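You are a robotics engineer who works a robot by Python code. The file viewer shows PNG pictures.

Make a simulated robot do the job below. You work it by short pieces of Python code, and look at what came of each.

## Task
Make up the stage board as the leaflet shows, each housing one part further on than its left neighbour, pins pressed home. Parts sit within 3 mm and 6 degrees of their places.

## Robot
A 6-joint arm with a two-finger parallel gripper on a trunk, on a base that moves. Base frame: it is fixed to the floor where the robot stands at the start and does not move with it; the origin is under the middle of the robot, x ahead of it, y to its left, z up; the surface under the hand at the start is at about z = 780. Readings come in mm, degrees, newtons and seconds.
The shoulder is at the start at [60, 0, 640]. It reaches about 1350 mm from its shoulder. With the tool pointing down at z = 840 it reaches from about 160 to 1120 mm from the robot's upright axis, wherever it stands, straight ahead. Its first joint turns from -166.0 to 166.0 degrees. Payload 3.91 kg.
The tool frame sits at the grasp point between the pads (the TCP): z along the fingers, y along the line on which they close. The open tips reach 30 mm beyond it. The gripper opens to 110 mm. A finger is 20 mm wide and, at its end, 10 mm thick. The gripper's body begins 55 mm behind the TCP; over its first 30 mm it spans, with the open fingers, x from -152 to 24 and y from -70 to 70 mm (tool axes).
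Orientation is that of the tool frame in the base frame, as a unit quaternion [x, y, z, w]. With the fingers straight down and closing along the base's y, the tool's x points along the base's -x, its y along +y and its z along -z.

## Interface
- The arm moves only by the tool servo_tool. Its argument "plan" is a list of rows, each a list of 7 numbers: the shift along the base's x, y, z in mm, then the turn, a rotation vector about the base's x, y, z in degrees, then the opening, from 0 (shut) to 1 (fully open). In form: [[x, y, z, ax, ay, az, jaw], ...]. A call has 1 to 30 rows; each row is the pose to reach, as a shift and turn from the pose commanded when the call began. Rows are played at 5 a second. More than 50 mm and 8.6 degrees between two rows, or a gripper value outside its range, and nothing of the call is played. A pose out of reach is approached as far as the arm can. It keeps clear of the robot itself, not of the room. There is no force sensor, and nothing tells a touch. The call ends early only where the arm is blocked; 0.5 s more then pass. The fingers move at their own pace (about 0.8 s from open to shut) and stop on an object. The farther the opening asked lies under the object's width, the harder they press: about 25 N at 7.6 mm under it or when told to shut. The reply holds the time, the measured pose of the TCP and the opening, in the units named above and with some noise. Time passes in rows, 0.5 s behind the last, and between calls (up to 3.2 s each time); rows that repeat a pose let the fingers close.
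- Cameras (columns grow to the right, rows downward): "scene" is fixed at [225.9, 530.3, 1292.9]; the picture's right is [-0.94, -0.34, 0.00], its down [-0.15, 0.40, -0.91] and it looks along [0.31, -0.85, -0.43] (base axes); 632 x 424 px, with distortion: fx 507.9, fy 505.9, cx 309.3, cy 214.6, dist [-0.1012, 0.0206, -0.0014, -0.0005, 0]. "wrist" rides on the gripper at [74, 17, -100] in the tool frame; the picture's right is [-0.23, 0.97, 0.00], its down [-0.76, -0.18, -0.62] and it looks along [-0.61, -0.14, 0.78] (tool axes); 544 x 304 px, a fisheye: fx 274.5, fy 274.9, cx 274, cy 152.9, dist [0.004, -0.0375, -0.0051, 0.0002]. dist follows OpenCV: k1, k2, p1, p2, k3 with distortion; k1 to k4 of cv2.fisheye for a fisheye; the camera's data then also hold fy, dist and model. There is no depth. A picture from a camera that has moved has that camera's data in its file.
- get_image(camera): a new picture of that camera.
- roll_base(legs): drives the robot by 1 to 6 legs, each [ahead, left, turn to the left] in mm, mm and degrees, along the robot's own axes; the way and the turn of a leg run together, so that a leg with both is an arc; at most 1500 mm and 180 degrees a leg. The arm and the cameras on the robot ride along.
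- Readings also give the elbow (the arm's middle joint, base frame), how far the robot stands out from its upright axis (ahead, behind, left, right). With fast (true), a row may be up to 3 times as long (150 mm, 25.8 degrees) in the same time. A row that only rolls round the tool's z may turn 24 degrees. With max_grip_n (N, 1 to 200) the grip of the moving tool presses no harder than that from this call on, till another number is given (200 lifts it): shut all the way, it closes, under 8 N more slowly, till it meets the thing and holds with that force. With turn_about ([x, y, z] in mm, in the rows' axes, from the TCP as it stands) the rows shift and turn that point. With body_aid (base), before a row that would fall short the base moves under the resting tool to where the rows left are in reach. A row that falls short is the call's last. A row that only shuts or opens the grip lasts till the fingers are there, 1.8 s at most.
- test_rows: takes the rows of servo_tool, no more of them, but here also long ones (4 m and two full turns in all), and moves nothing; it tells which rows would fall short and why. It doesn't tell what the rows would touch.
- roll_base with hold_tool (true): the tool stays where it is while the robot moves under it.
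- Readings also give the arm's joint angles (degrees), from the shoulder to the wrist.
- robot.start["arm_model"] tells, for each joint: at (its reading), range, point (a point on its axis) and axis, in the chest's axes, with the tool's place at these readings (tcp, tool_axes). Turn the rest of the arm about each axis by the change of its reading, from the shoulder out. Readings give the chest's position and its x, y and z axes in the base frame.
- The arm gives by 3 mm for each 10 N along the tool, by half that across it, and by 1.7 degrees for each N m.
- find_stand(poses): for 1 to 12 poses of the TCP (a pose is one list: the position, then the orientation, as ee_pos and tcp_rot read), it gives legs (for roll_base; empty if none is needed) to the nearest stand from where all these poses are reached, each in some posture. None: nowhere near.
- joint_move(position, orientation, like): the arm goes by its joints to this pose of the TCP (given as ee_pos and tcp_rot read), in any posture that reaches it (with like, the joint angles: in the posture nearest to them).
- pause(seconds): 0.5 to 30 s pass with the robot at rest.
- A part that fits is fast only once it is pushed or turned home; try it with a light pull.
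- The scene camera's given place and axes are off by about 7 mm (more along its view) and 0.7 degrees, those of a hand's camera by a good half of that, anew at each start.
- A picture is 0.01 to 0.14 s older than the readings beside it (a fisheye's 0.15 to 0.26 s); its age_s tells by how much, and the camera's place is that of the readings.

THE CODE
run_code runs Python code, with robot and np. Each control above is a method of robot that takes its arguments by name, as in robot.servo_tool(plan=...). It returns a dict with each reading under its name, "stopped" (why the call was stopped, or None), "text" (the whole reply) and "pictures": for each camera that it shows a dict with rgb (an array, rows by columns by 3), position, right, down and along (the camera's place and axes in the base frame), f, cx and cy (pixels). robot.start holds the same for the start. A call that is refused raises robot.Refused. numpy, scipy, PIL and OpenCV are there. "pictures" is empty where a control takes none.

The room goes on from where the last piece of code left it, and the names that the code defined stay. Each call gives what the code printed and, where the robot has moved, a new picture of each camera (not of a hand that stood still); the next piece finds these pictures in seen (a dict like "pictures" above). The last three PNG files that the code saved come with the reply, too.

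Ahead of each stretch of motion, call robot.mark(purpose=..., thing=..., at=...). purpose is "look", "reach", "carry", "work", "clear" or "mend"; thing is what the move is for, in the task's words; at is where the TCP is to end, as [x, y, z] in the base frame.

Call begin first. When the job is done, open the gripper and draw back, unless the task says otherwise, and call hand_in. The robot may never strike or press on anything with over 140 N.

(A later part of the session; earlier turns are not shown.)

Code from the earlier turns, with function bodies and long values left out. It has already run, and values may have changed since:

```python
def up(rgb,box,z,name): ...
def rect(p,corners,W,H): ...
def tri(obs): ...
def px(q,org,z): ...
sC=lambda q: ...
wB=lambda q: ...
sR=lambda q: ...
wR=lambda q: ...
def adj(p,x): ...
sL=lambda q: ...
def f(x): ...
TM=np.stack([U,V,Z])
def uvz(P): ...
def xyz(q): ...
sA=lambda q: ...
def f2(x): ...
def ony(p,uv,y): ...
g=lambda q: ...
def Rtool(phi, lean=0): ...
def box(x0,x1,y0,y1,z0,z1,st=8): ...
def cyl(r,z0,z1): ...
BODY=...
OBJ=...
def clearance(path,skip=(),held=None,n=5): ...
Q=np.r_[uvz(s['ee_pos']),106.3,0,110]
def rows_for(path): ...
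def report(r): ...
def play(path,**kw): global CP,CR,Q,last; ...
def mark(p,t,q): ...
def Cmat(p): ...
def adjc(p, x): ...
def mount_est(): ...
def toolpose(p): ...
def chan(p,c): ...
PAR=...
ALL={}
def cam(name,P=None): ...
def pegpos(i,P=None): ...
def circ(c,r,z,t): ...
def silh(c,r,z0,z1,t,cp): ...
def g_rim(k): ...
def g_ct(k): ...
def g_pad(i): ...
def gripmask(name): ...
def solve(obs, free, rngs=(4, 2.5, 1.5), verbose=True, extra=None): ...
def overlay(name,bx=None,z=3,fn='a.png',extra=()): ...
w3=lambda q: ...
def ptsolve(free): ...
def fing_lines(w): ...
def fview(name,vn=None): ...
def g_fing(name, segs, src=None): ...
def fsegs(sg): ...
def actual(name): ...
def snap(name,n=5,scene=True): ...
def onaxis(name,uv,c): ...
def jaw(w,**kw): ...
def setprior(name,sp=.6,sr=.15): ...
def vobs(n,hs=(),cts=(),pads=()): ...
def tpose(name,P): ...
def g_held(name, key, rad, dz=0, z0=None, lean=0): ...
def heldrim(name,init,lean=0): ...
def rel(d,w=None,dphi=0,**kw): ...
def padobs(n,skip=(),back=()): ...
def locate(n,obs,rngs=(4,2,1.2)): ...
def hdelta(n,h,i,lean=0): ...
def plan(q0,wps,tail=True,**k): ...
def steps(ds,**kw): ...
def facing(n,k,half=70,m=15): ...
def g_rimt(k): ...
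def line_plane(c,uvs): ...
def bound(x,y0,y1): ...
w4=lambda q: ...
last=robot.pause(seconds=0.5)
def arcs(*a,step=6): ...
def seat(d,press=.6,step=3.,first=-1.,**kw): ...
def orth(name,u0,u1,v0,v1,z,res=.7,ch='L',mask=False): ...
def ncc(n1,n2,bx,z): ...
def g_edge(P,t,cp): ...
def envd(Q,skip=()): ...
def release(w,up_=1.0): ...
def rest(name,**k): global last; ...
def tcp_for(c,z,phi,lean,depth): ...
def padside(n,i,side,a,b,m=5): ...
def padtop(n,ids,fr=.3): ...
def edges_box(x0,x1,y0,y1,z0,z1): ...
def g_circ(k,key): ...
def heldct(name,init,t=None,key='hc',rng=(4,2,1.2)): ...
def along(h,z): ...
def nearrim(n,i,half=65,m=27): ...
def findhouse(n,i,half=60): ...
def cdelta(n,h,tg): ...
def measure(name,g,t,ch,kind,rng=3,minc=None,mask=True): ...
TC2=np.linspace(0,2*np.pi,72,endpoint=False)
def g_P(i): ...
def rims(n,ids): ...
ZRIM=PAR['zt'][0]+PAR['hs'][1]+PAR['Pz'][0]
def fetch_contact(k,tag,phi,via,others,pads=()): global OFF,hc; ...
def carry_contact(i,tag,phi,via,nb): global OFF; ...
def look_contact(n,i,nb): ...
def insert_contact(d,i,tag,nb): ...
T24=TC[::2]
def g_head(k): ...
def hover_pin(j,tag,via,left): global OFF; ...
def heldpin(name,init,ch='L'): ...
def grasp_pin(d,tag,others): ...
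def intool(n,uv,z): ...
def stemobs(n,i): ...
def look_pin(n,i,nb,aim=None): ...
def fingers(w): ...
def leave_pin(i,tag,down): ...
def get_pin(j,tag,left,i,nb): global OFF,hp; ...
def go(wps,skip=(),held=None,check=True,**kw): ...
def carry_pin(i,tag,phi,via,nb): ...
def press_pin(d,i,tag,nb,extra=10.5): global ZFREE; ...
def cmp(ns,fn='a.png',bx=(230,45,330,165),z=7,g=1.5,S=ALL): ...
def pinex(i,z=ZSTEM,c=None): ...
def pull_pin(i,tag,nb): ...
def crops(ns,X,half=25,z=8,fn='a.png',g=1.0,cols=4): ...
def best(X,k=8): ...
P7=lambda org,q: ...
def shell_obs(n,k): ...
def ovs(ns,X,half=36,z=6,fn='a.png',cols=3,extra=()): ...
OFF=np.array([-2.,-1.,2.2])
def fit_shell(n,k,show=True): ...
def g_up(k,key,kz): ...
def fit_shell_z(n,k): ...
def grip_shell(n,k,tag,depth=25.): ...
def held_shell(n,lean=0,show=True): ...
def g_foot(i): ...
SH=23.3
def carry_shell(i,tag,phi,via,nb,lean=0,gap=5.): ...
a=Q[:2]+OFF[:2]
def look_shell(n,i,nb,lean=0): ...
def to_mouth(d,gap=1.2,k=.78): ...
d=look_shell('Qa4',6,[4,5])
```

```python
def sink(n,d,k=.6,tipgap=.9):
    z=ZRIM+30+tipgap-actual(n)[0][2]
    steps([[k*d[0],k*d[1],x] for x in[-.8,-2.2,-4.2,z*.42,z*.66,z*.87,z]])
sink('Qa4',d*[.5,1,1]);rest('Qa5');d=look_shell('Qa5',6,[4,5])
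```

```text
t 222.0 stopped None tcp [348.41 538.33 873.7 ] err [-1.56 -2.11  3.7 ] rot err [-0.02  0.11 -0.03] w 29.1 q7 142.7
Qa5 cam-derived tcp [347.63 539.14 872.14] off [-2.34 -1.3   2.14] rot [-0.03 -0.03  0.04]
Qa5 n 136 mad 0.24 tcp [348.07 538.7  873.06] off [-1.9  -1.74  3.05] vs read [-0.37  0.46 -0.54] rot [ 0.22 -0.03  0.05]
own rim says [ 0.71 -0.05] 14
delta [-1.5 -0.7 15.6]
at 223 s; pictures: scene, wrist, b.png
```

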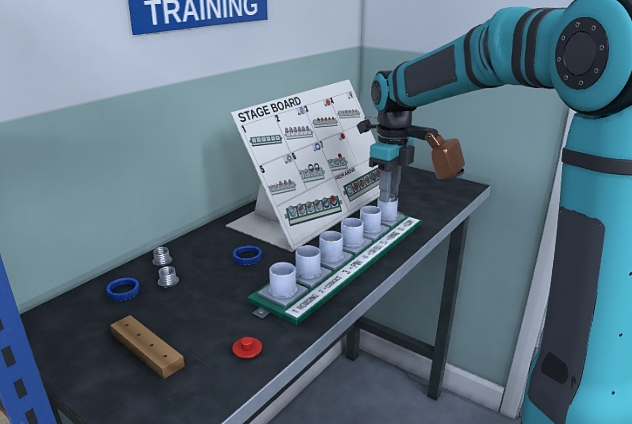

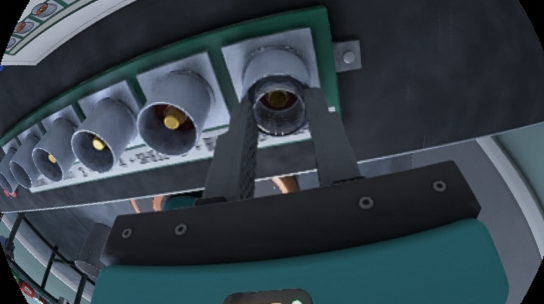

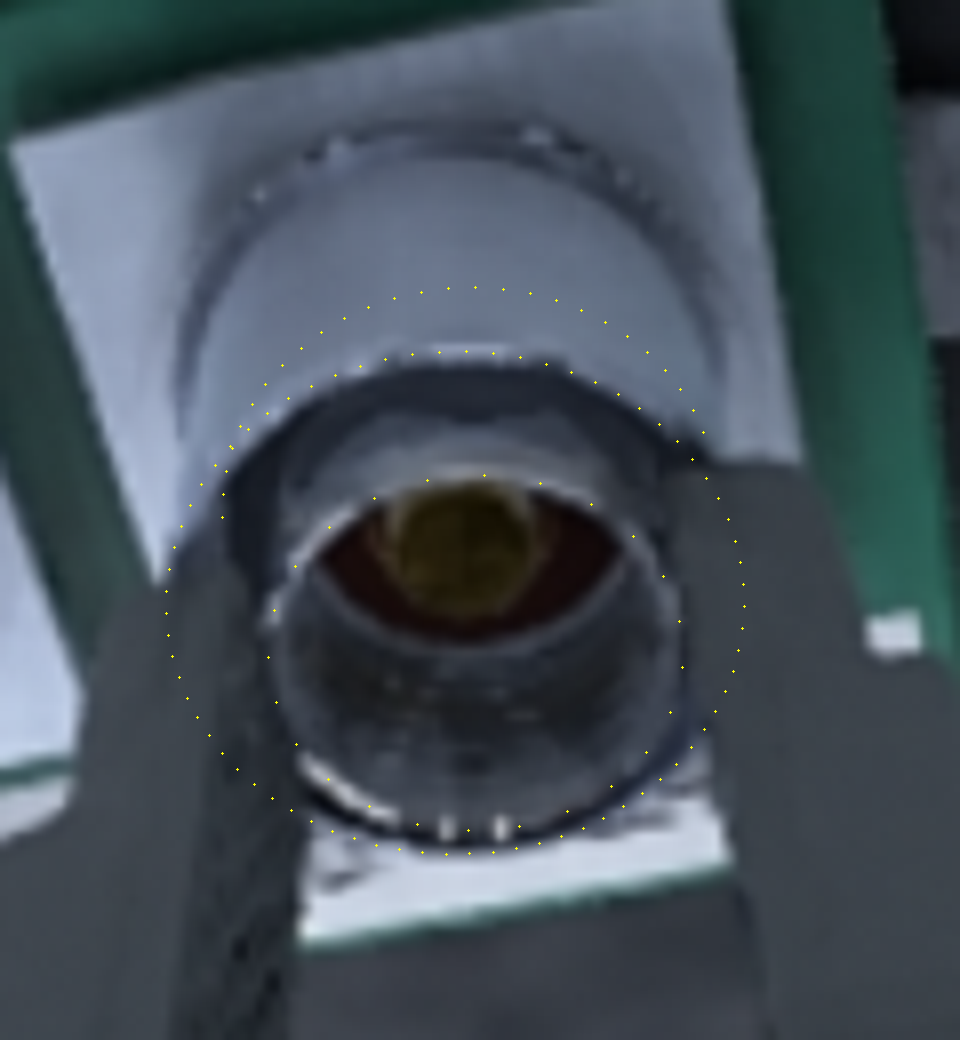

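```python
mark('clear','shell',[*PAR['P6'],890]);jaw(42);snap('Qa6');up(ALL['Qa6']['rgb'],(130,30,400,170),5,'c.png')
n='Qa6';locate(n,padtop(n,[4,5,6],.22)+rims(n,[4,5]))
solve.obs=[];overlay(n,(220,30,340,160),8,'b.png',[circ(PAR['P6'],20.8,ZRIM,TC2)[0],circ(PAR['P6'],14.2,815.7+SH,T24)[0]]);
```

```text
t 223.1 stopped None tcp [348.3  538.71 873.2 ] err [-1.67 -1.73  3.2 ] rot err [-0.13  0.1  -0.03] w 41.7 q7 142.7
Qa6 cam-derived tcp [346.98 540.82 873.31] off [-2.99  0.38  3.3 ] rot [-0.14  0.05 -0.01]
Qa6 n 132 mad 0.13 tcp [348.19 539.31 872.74] off [-1.78 -1.13  2.73] vs read [-0.12  0.6  -0.46] rot [ 0.13 -0.01  0.04]
at 223 s; pictures: scene, wrist, c.png, b.png
```

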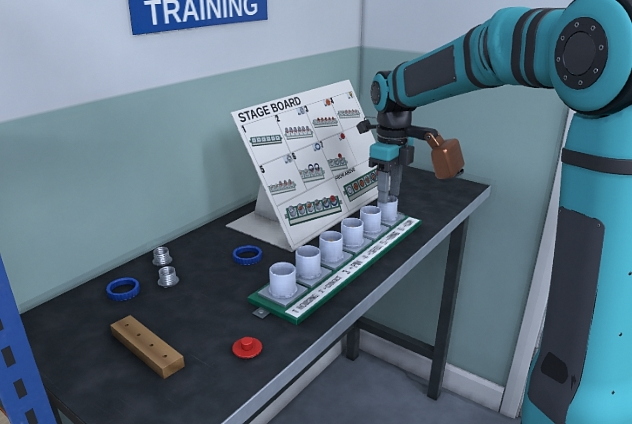

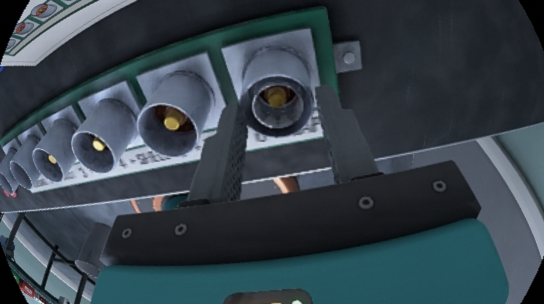

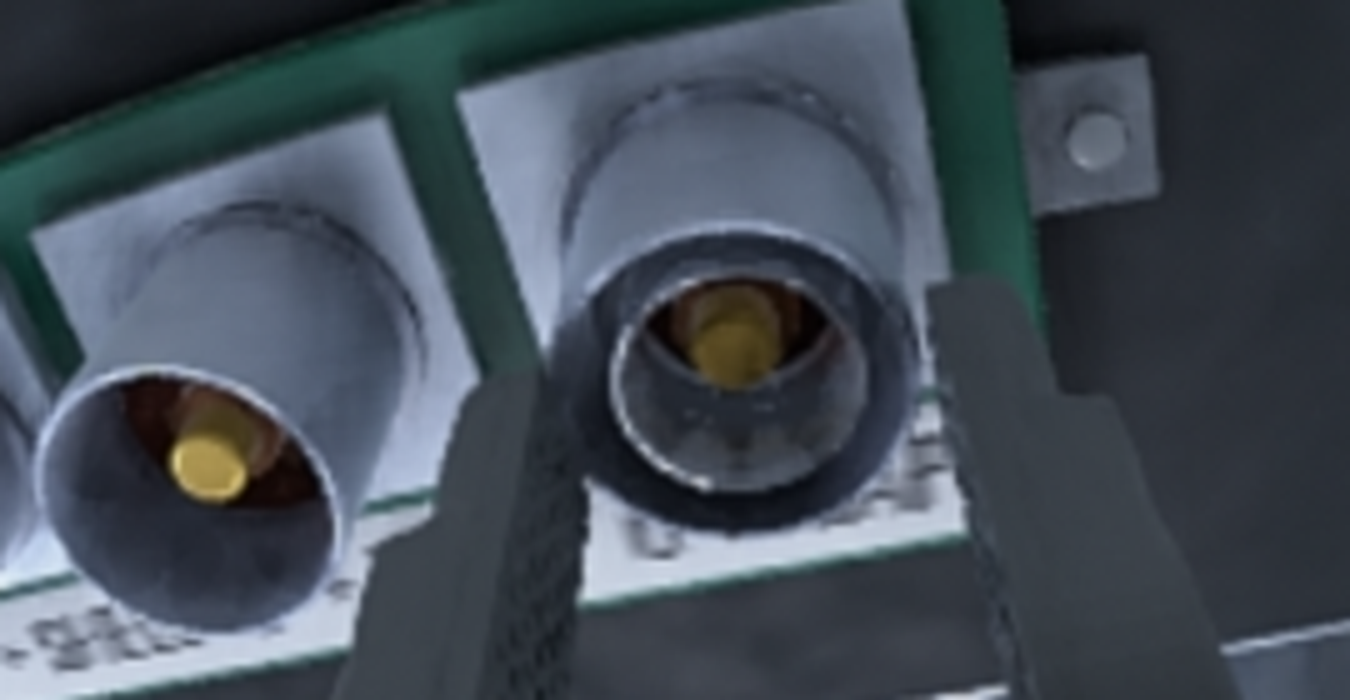

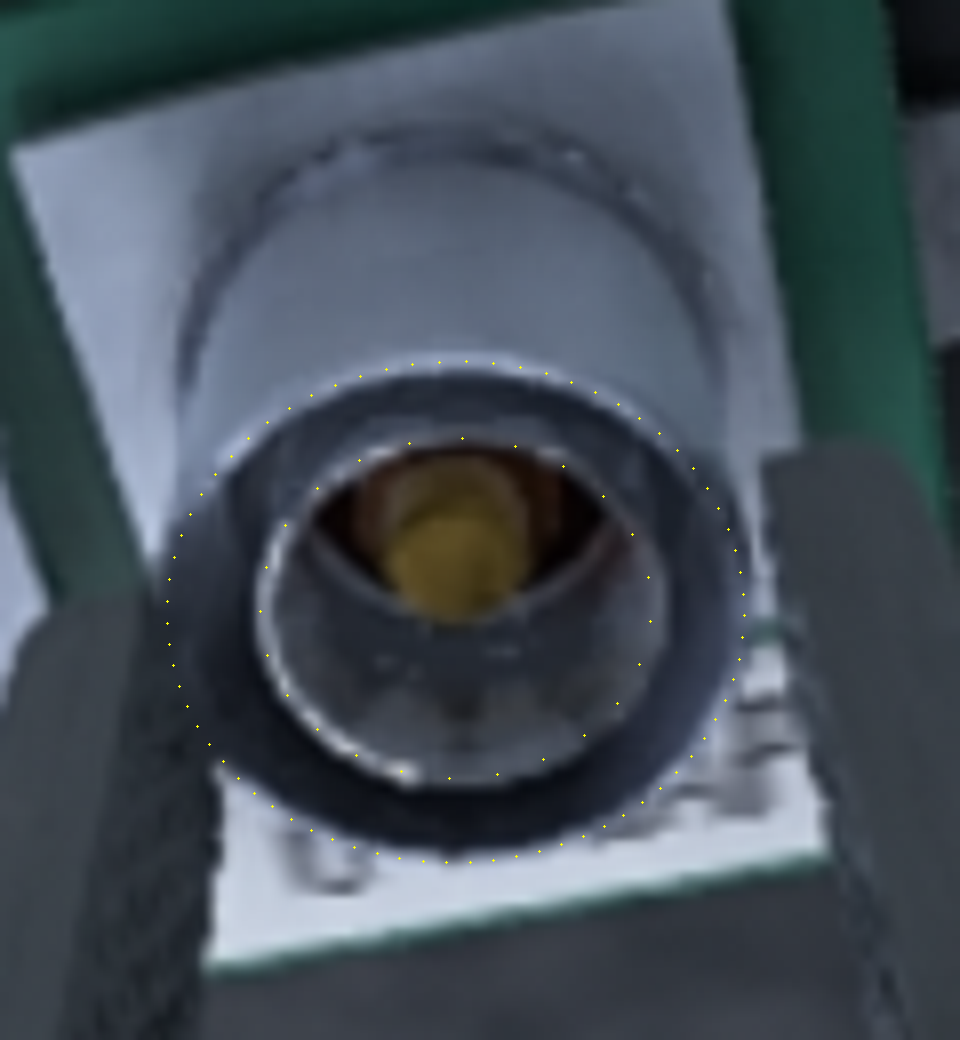

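```python
def dry(wps,skip=(),held=None,q0=None,**pk):
    W=[np.r_[np.array(w[:3],float)-OFF,w[3:]] for w in wps];pa=plan(Q if q0 is None else q0,W,**pk);pb=pa.copy();pb[:,:3]+=OFF
    print(len(pa),'rows; clear',clearance(pb,skip,held,4))
    if q0 is None:
        r=robot.test_rows(plan=rows_for(pa[:30]));print(r['text'][:400])
    return pa
a=Q[:2]+OFF[:2];c=PAR['s2']
wp=[[*a,893,-90,0,42],[100,560,893,-82,0,44],[c[0]+20,c[1]-20,878,-72,0,44],[*c,862,-72,0,44],[*c,846,-72,0,44]]
dry(wp,skip=['s2'],vend=8,tail=False,blend=30);print(last['joints'] if 'joints' in last else last.keys())
print({k:(v.min(0),v.max(0)) for k,v in BODY.items()})
```

```text
17 rows; clear [((12.1, 0), ('fing', 'P6')), ((20.5, 16), ('cam', 'bwall')), ((20.7, 7), ('fing', 'P2')), ((21.7, 1), ('fing', 'P5'))]
every row is in reach
dict_keys(['stopped', 'text', 'time_s', 'ee_pos', 'tcp_rot', 'width', 'joint angles', 'elbow', "joints allow a turn about the tool's z of", 'robot x, y, heading', 'stands out', 'chest position', 'chest axes', 'pictures'])
{'body': (array([ -24.,  -70., -100.]), array([ 24.,  70., -55.])), 'side': (array([-48., -30., -92.]), array([-24.,  30., -55.])), 'dev': (array([-163.,  -50., -125.]), array([-105.,   50.,  -45.])), 'cam': (array([  58.,   -2., -128.]), array([ 97.,  38., -92.])), 'wrist': (array([ -55.,  -55., -260.]), array([  55.,   55., -125.]))}
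at 223 s; pictures: scene, wrist
```

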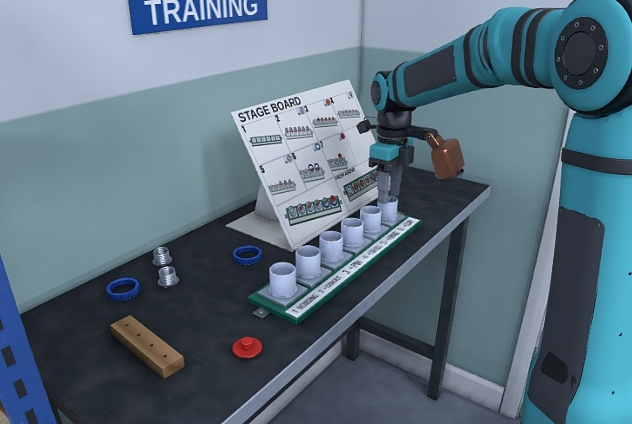

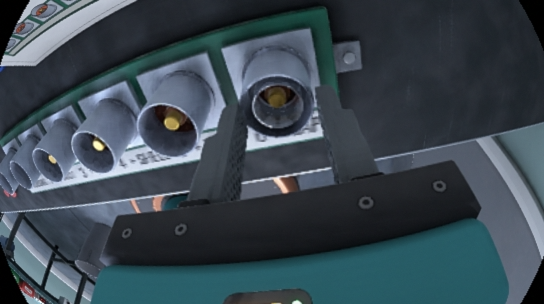

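```python
mark('reach','shell',[*c,828])
go(wp,skip=['s2'],vend=8,tail=False,blend=30);rest('Qb1');fit_shell('Qb1','s2');fit_shell_z('Qb1','s2')
```

```text
17 rows; clear [((12.1, 0), ('fing', 'P6')), ((20.5, 16), ('cam', 'bwall')), ((20.7, 7), ('fing', 'P2'))]
t 227.1 stopped None tcp [-100.71  741.33  846.2 ] err [-1.52 -3.21  2.4 ] rot err [ 0.03 -0.11 -0.21] w 43.8 q7 169.2
Qb1 cam-derived tcp [-100.51  742.44  844.76] off [-1.32 -2.1   0.96] rot [-0.02 -0.14 -0.14]
n 41 mad px 0.21510447366510707
  s2 [-100.92  743.54] +- [0.07 0.08]
tcp [-100.66  741.87  845.43] shell - tcp [-0.26  1.67]
n 41 mad px 0.21033473894444013
  X [-100.89  743.39] +- [0.08 0.24]
  Xz [-0.41] +- [0.52]
at 228 s; pictures: scene, wrist, a.png
```

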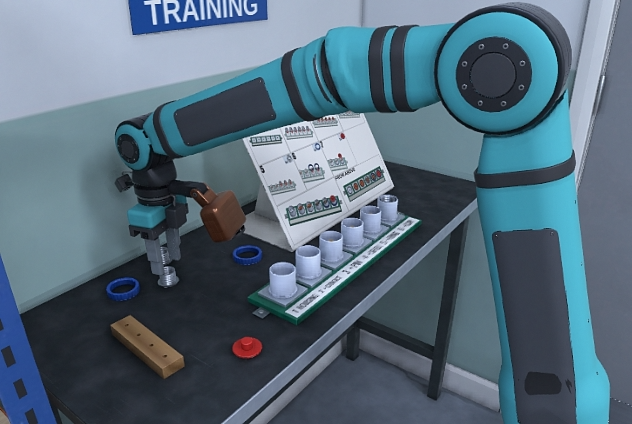

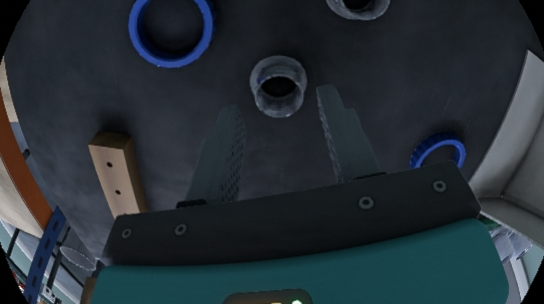

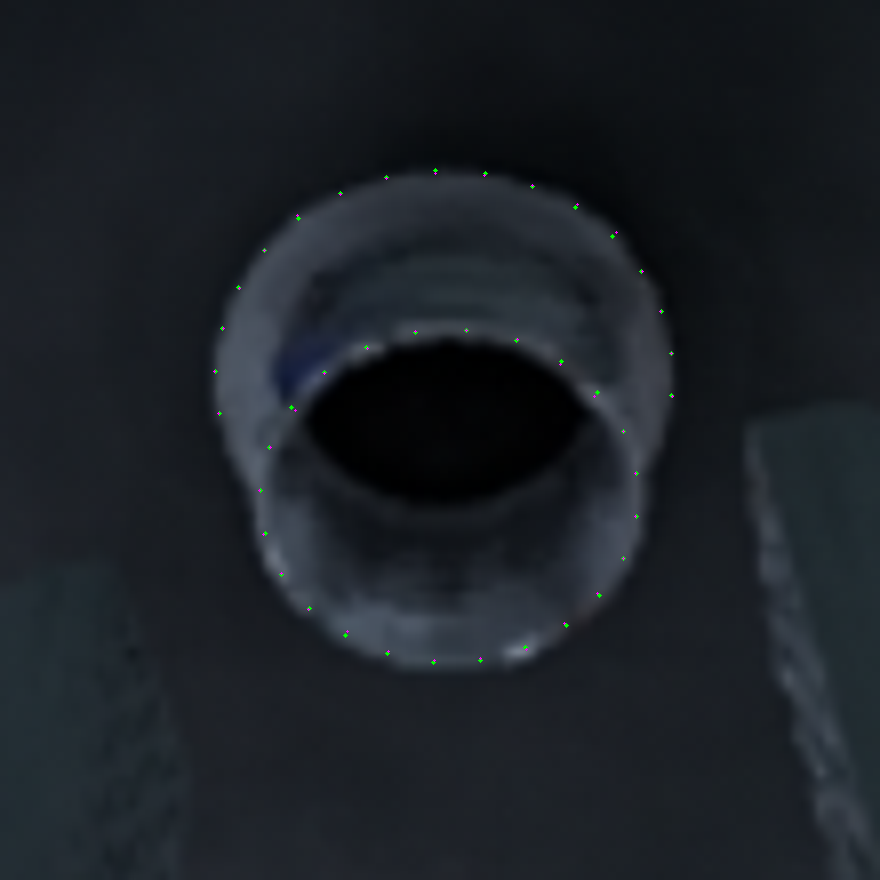

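```python
grip_shell('Qb1','s2','Qb2');held_shell('Qb2');print(last['width'])
```

```text
d [  0.06   1.8  -17.65]
t 228.8 stopped None tcp [-100.96  745.01  827.9 ] err [-1.81 -0.96  1.75] rot err [ 0.03 -0.11 -0.21] w 43.8 q7 169.2
t 229.8 stopped None tcp [-100.78  745.48  828.3 ] err [-1.64 -0.49  2.15] rot err [-0.11 -0.03 -0.21] w 28.2 q7 169.1
Qb2 cam-derived tcp [-101.76  747.04  827.8 ] off [-2.61  1.07  1.65] rot [-0.06 -0.09 -0.14]
expected in tool [-3.54 -0.31 25.02]
n 47 mad px 0.27723566611753525
  hsh [-1.21 -0.11 24.39] +- [0.19 0.1  0.35]
28.2
at 230 s; pictures: scene, wrist, a.png
```

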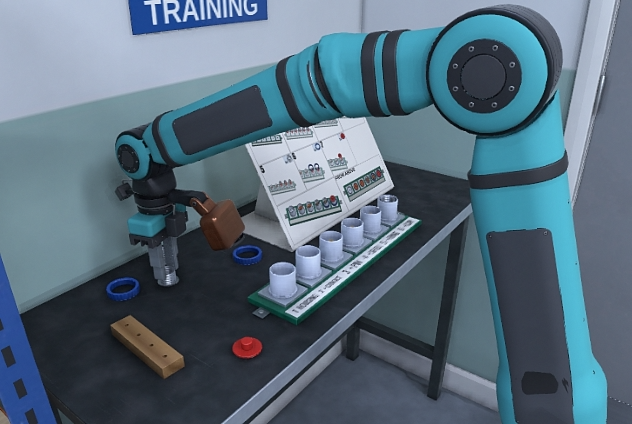

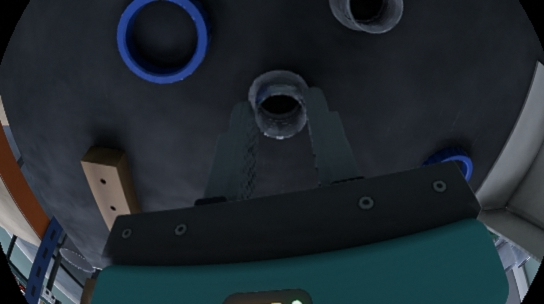

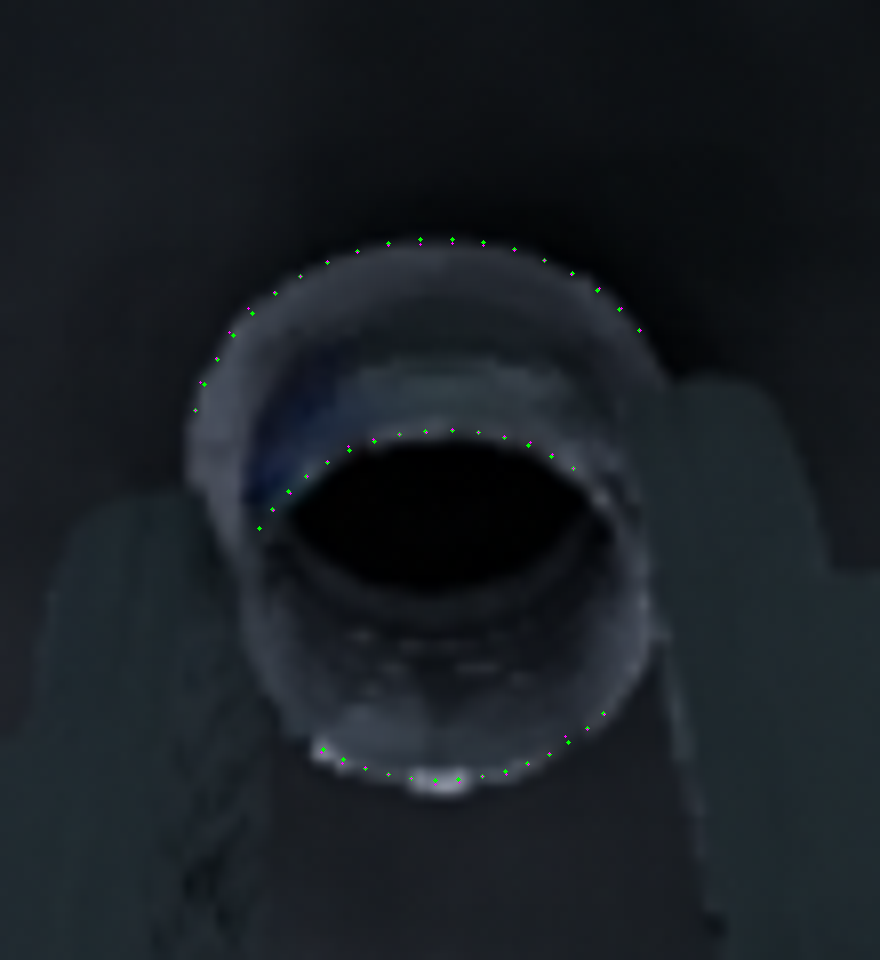

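```python
del OBJ['s2'];a=Q[:2]+OFF[:2]
OFF=np.array([-2.,-1.3,2.2])
d=carry_shell(5,'Qb3',-72,[[*a,858,-72,0,24],[a[0]+50,a[1]-55,900,-72,0,24],[110,565,912,-72,0,24],[235,544,912,-72,0,24]],[3,4,6],gap=4.5)
```

```text
16 rows; clear [((4.3, 15), ('held', 'P5')), ((12.5, 0), ('held', 'table')), ((19.3, 0), ('cam', 'bwall'))]
t 233.6 stopped None tcp [273.98 541.67 893.8 ] err [-2.18 -1.08  3.  ] rot err [-0.11 -0.03 -0.21] w 28.2 q7 131.2
Qb3 cam-derived tcp [272.85 542.98 893.46] off [-3.32  0.23  2.65] rot [-0.04  0.04 -0.15]
Qb3 n 191 mad 0.37 tcp [274.15 542.25 893.74] off [-2.02 -0.49  2.94] vs read [0.18 0.17 0.04] rot [ 0.    0.09 -0.45]
own rim says [0.61 0.44] 13
delta [ 0.07 -0.8  -5.24]
at 234 s; pictures: scene, wrist, b.png
```

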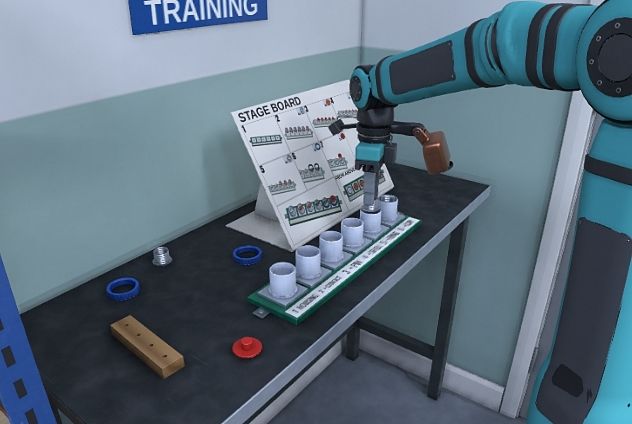

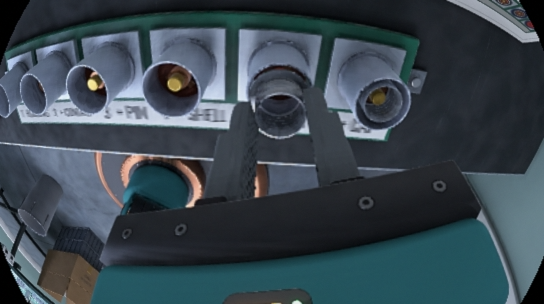

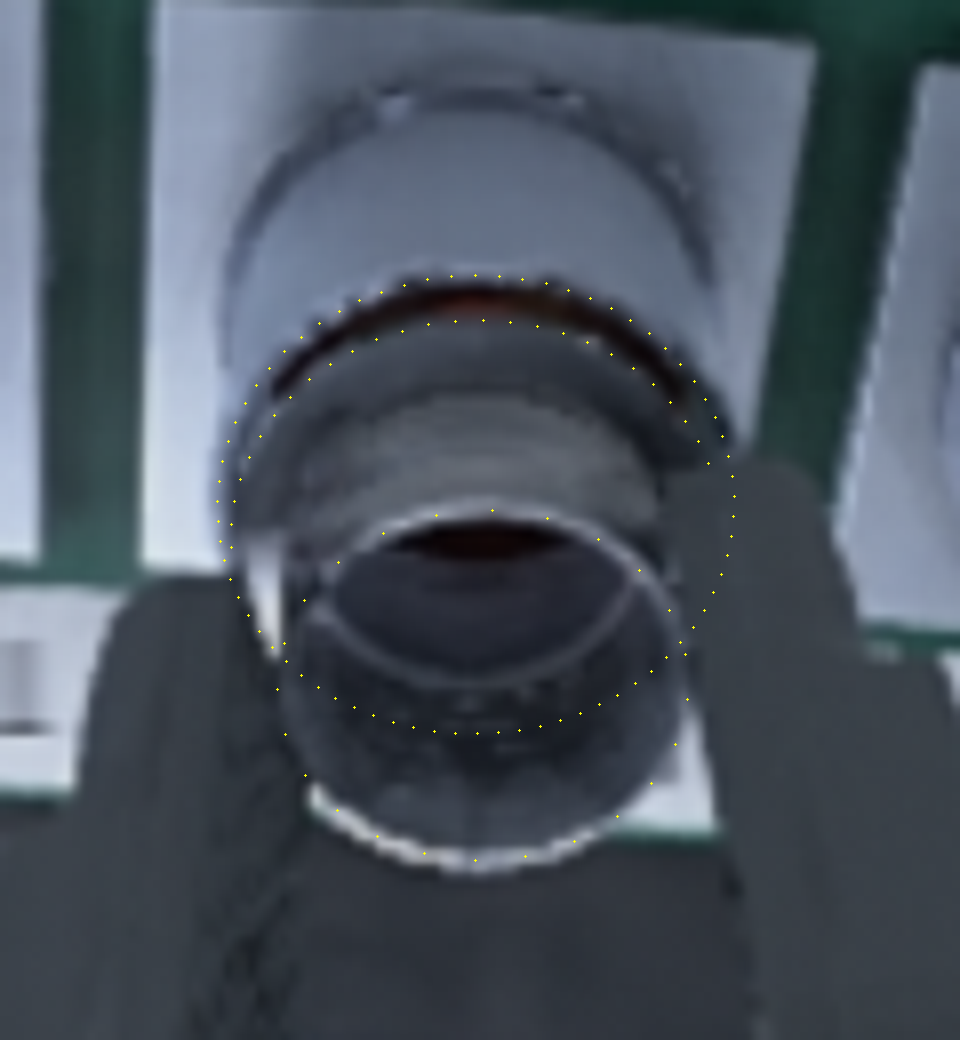

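```python
to_mouth(d+[.3,.2,0]);rest('Qb4');d=look_shell('Qb4',5,[3,4,6])
```

```text
t 234.9 stopped None tcp [274.84 541.61 888.3 ] err [-1.62 -0.67  1.54] rot err [-0.11 -0.03 -0.21] w 28.2 q7 131.1
Qb4 cam-derived tcp [273.79 541.21 889.65] off [-2.67 -1.07  2.89] rot [-0.18 -0.   -0.16]
Qb4 n 186 mad 0.34 tcp [274.68 541.61 889.44] off [-1.77 -0.67  2.67] vs read [-0.15  0.    0.94] rot [-0.04  0.02 -0.43]
own rim says [0.01 0.36] 12
delta [-0.5  -0.14 -0.93]
at 235 s; pictures: scene, wrist, b.png
```

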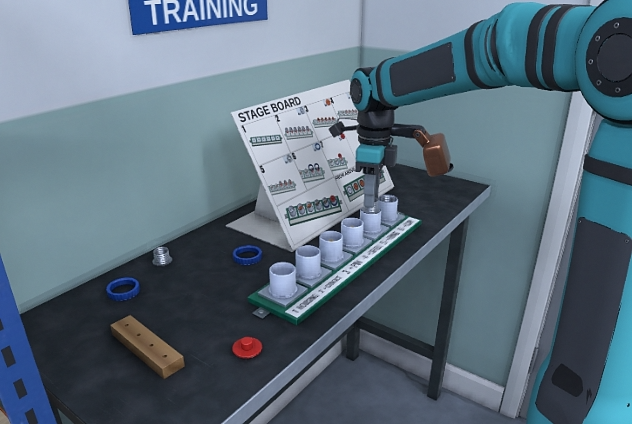

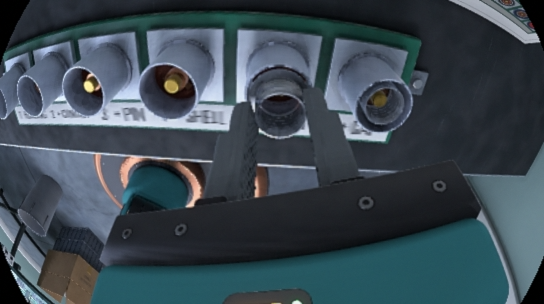

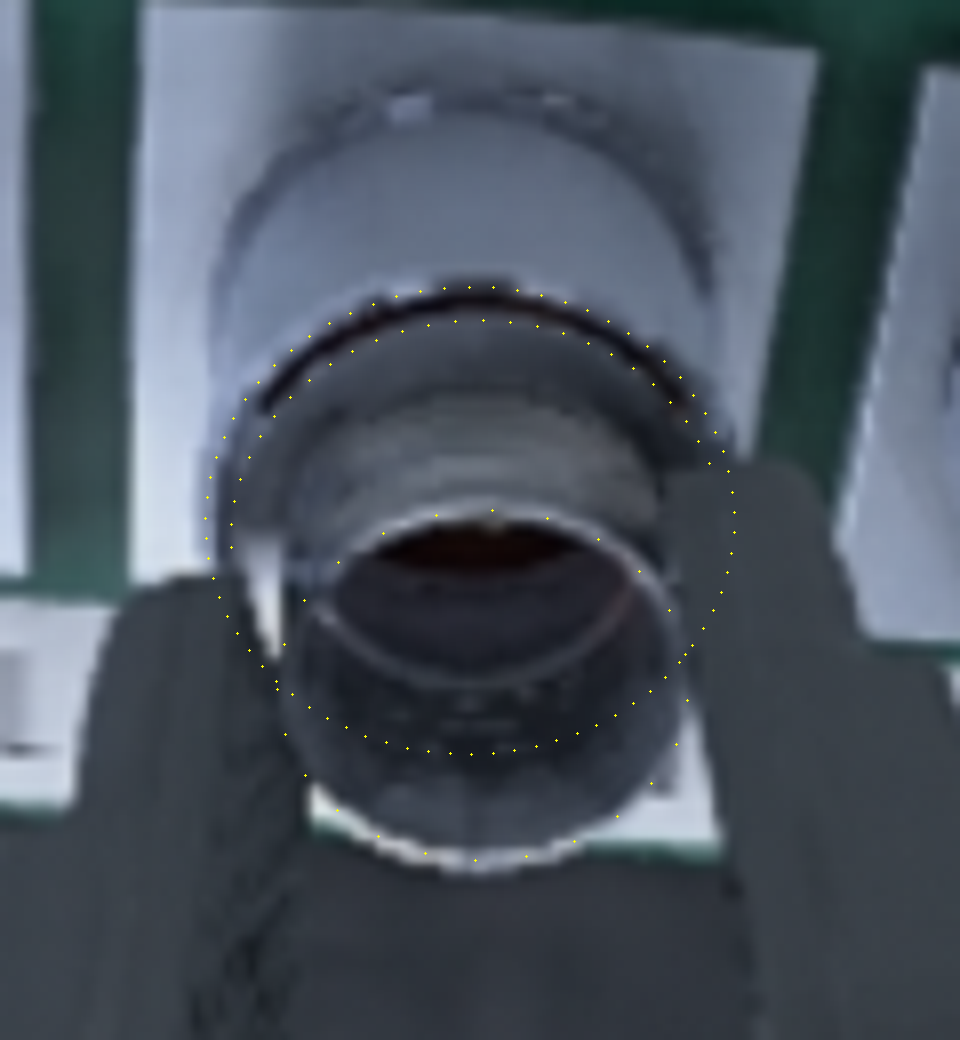

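```python
def drop_shell(n,i,nb,tag,lean=0):
    mark('clear','shell',[*PAR['P%d'%i],890]);jaw(42);snap(tag);up(ALL[tag]['rgb'],(130,30,430,170),5,'c.png')
    locate(tag,padtop(tag,sorted(nb+[i]),.22)+rims(tag,nb))
    solve.obs=[];overlay(tag,(220,30,340,160),8,'a.png',[circ(PAR['P%d'%i],20.8,ZRIM,TC2)[0],circ(PAR['P%d'%i],14.2,815.7+SH,T24)[0]])
sink('Qb4',d,k=.7,tipgap=.6);snap('Qb5');d=look_shell('Qb5',5,[3,4,6])
if d[2]>14: drop_shell('Qb5',5,[3,4,6],'Qb6')
```

```text
t 236.9 stopped None tcp [274.27 541.75 872.1 ] err [-1.84 -0.42  3.36] rot err [-0.11 -0.03 -0.21] w 28.2 q7 131.1
Qb5 cam-derived tcp [272.79 540.83 871.18] off [-3.31 -1.34  2.44] rot [-0.05  0.01 -0.16]
Qb5 n 185 mad 0.35 tcp [273.8  540.54 874.25] off [-2.31 -1.64  5.51] vs read [-0.47 -1.22  2.15] rot [-0.06  0.07 -0.45]
own rim says [-0.41 -0.55] 12
delta [ 0.41  0.94 14.25]
t 237.5 stopped None tcp [274.51 540.57 871.2 ] err [-1.59 -1.6   2.46] rot err [-0.11 -0.03 -0.21] w 43.0 q7 131.1
Qb6 cam-derived tcp [272.63 541.42 870.65] off [-3.48 -0.75  1.9 ] rot [-0.1   0.03 -0.11]
Qb6 n 186 mad 0.38 tcp [274.19 540.47 871.94] off [-1.92 -1.71  3.2 ] vs read [-0.33 -0.11  0.74] rot [-0.04  0.09 -0.46]
at 238 s; pictures: scene, wrist, b.png, c.png, a.png
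```

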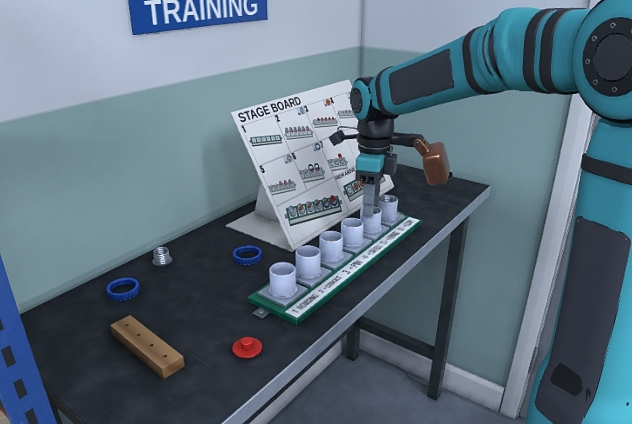

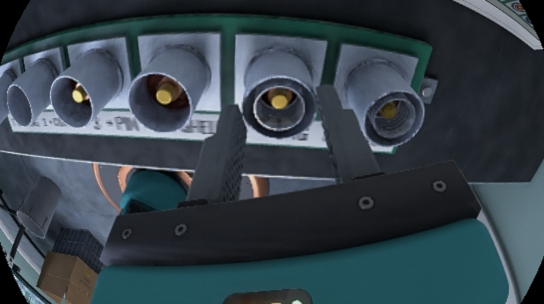

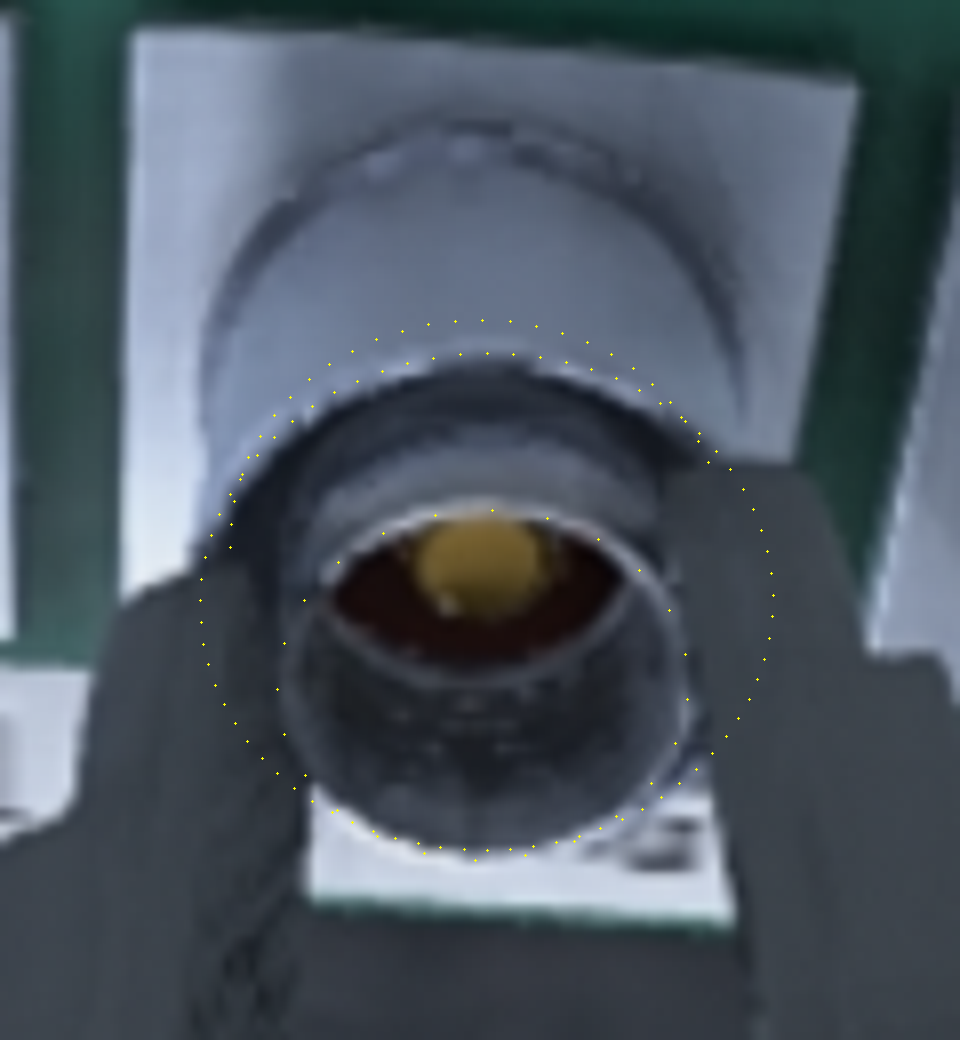

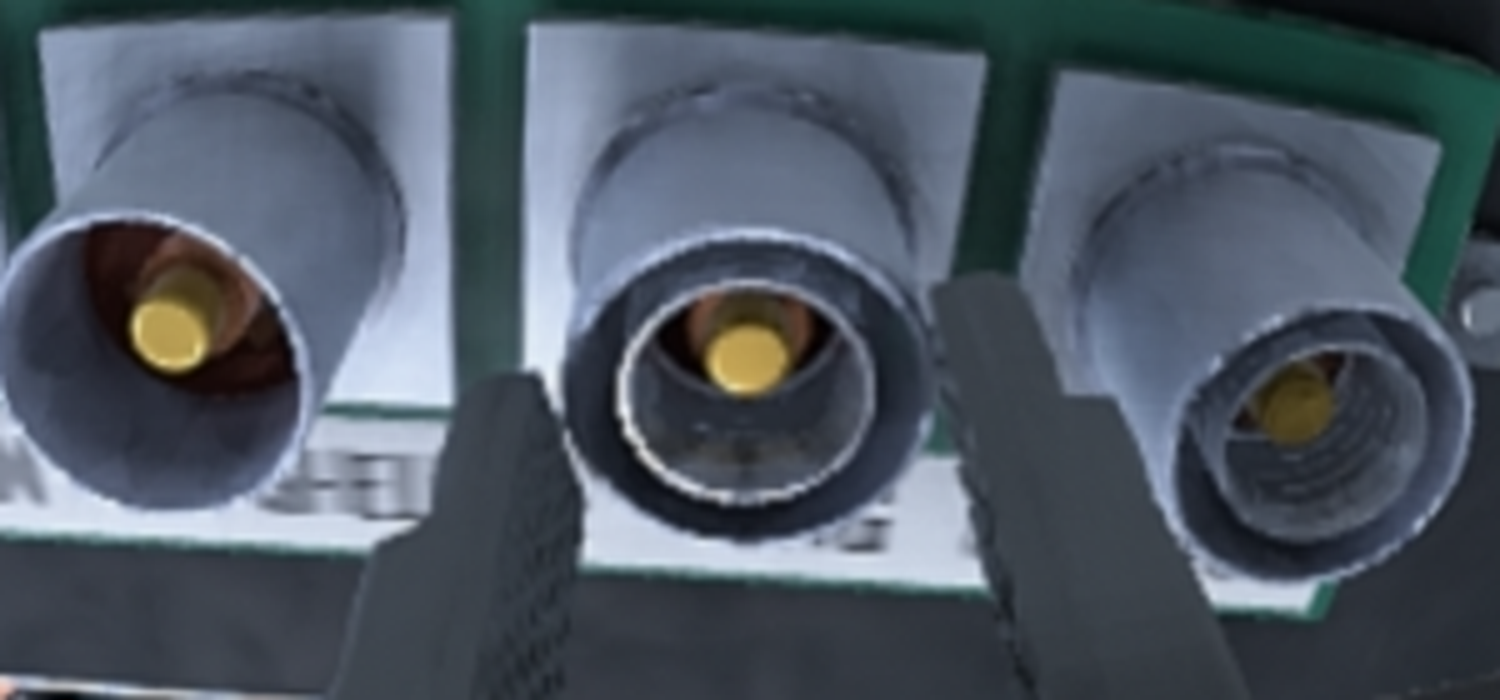

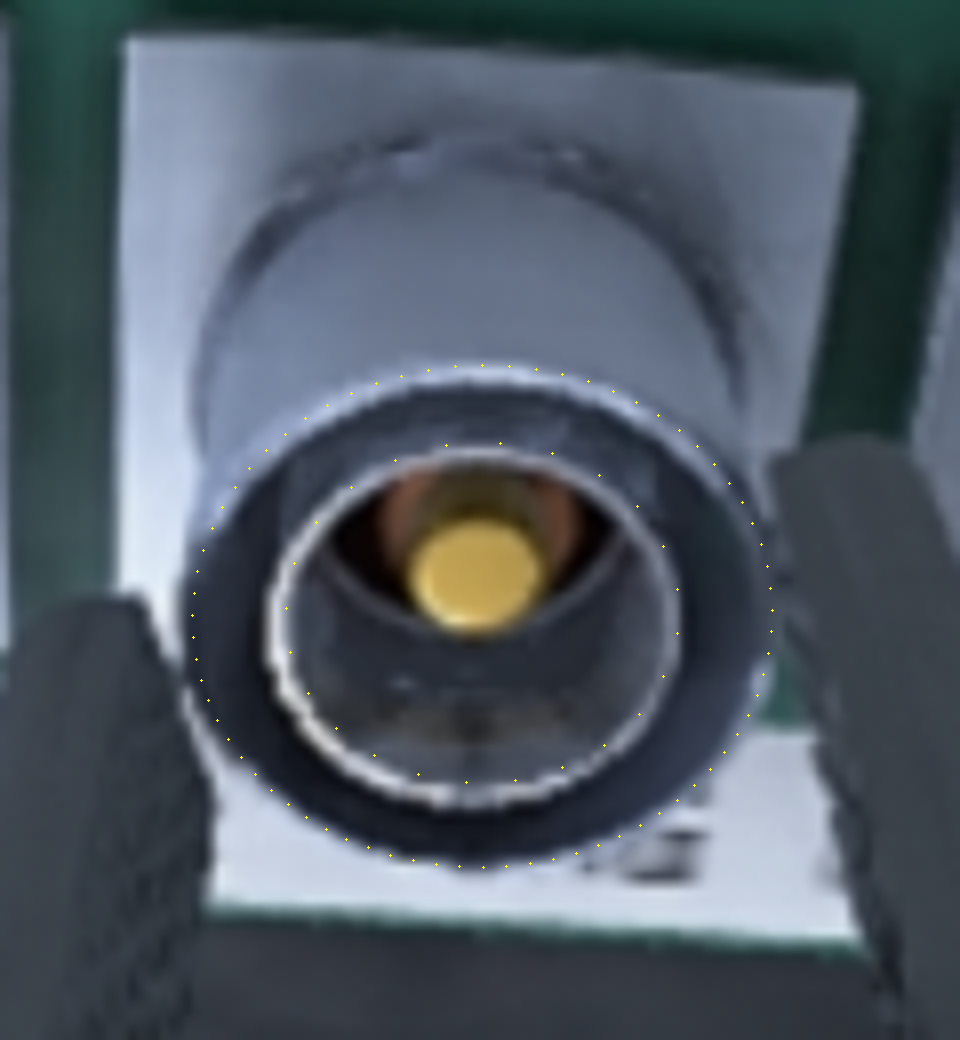

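```python
print(ALL['F2']['Q'],ALL['D2']['Q'],ALL['F2']['rd']['joint angles'])
PAR['s3']=np.array(OBJ['s3'][:2],float)
solve(sum([shell_obs(n,'s3') for n in['Qb1','Qb2','F1','F2']],[]),['s3'],rngs=(6,3,1.5));ovs(['Qb1','Qb2','F1','F2'],[*PAR['s3'],793],half=45,z=5,cols=2)
OBJ['s3']=(*PAR['s3'],19,803)
for nm in['F2','D2']:
    q=ALL[nm]['Q'].copy();q[:3]+=OFF;print(nm,clearance([q],['s3','r1','s2'],None,2))
for ph in(-70,-76):
  for le in(20,23,26,29):
    t=tcp_for(PAR['s3'],802.8,ph,le,25);print(ph,le,t,clearance([np.r_[t,ph,le,44]],['s3'],None,3))
```

```text
[ 37.   795.58 822.92 -85.    20.    36.  ] [649.75 802.44 822.9  -90.    20.    36.  ] [21.2, 10.3, 0.0, 105.1, 4.7, 45.0, 167.3]
n 105 mad px 0.31294493675620194
  s3 [-60.84 813.33] +- [0.06 0.06]
F2 [((14.0, 0), ('fing', 'table')), ((15.0, 0), ('cam', 'bwall'))]
D2 [((11.3, 0), ('cam', 'bwall')), ((14.0, 0), ('fing', 'table'))]
-70 20 [-57.92 805.3  826.29] [((-2.5, 0), ('cam', 'bwall')), ((15.2, 0), ('fing', 'table')), ((30.4, 0), ('dev', 'r1'))]
-70 23 [-57.5  804.15 825.81] [((5.1, 0), ('cam', 'bwall')), ((14.8, 0), ('fing', 'table')), ((22.5, 0), ('dev', 'r1'))]
-70 26 [-57.09 803.04 825.27] [((12.9, 0), ('cam', 'bwall')), ((14.0, 0), ('dev', 'r1')), ((14.4, 0), ('fing', 'table'))]
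-70 29 [-56.69 801.94 824.67] [((4.5, 0), ('dev', 'r1')), ((14.1, 0), ('fing', 'table')), ((16.9, 0), ('dev', 'table'))]
-76 20 [-58.77 805.04 826.29] [((-0.2, 0), ('cam', 'bwall')), ((15.2, 0), ('fing', 'table')), ((30.4, 0), ('dev', 'r1'))]
-76 23 [-58.48 803.86 825.81] [((7.7, 0), ('cam', 'bwall')), ((14.8, 0), ('fing', 'table')), ((22.5, 0), ('dev', 'r1'))]
-76 26 [-58.19 802.7  825.27] [((14.4, 0), ('fing', 'table')), ((14.5, 0), ('dev', 'r1')), ((15.8, 0), ('cam', 'bwall'))]
-76 29 [-57.91 801.57 824.67] [((6.6, 0), ('dev', 'r1')), ((14.1, 0), ('fing', 'table')), ((16.9, 0), ('dev', 'table'))]
at 238 s; pictures: a.png
```

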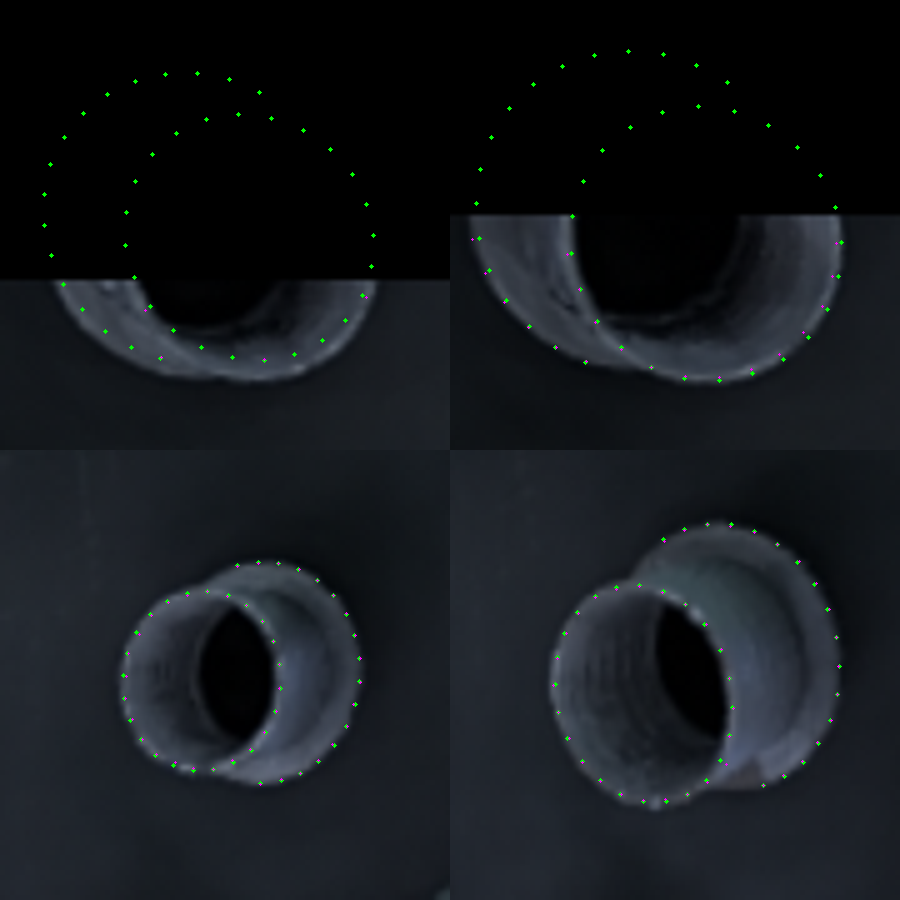

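```python
PAR['s3']=np.array([-61.2,812.8]);OBJ['s3']=(*PAR['s3'],19,803)
a=Q[:2]+OFF[:2];ph,le=-75,25;t=tcp_for(PAR['s3'],802.8,ph,le,25)
wp=[[*a,893,-72,0,42],[110,570,897,-73,5,44],[t[0]+25,t[1]-45,880,ph,le,44],[t[0],t[1]-2,t[2]+32,ph,le,44],[t[0],t[1]-1,t[2]+17,ph,le,44]]
pa=dry(wp,skip=['s3'],vend=8,tail=False,blend=28)
pb=np.vstack([pa,np.r_[t-OFF,ph-2,le,44]]);print(robot.test_rows(plan=rows_for(pb))['text'])
```

```text
15 rows; clear [((11.5, 0), ('fing', 'P5')), ((14.1, 14), ('cam', 'bwall')), ((19.2, 0), ('fing', 'P4')), ((22.5, 0), ('fing', 'P6'))]
every row is in reach
every row is in reach
at 238 s; pictures: scene, wrist
```

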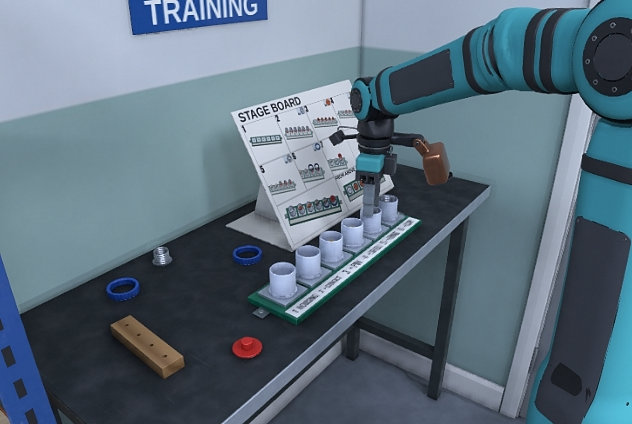

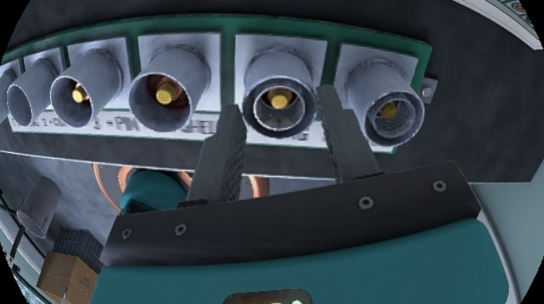

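```python
t4=tcp_for(PAR['P4'],849,ph,le,25)
r=robot.test_rows(plan=rows_for(np.array([np.r_[t4+[0,0,40]-OFF,ph,le,30],np.r_[t4-OFF,ph,le,30]])));print(r['text'],clearance([np.r_[t4,ph,le,44]],['P4'],None,3))
if 'every row' in r['text']:
    mark('reach','shell',t)
    go(wp,skip=['s3'],vend=8,tail=False,blend=28);rest('Qc1');fit_shell('Qc1','s3');fit_shell_z('Qc1','s3');print(last['joint angles'])
```

```text
every row is in reach [((17.2, 0), ('fing', 'P5')), ((17.3, 0), ('fing', 'P3')), ((43.2, 0), ('fing', 'board'))]
15 rows; clear [((11.5, 0), ('fing', 'P5')), ((14.1, 14), ('cam', 'bwall')), ((19.2, 0), ('fing', 'P4'))]
t 240.9 stopped None tcp [-56.27 800.27 841.2 ] err [ 0.19 -2.62  0.94] rot err [-0.12  0.28 -0.04] w 43.4 q7 160.8
Qc1 cam-derived tcp [-57.8  800.31 841.08] off [-1.34 -2.58  0.82] rot [-0.17  0.34  0.06]
n 39 mad px 0.38079888246056415
  s3 [-60.5  812.06] +- [0.09 0.09]
tcp [-57.23 800.24 841.09] shell - tcp [-3.27 11.82]
n 39 mad px 0.3441204045334635
  X [-60.51 812.03] +- [0.1  0.09]
  Xz [-0.88] +- [0.68]
[14.8, 9.1, 0.0, 105.6, 9.2, 41.2, 160.9]
at 241 s; pictures: scene, wrist, a.png
```

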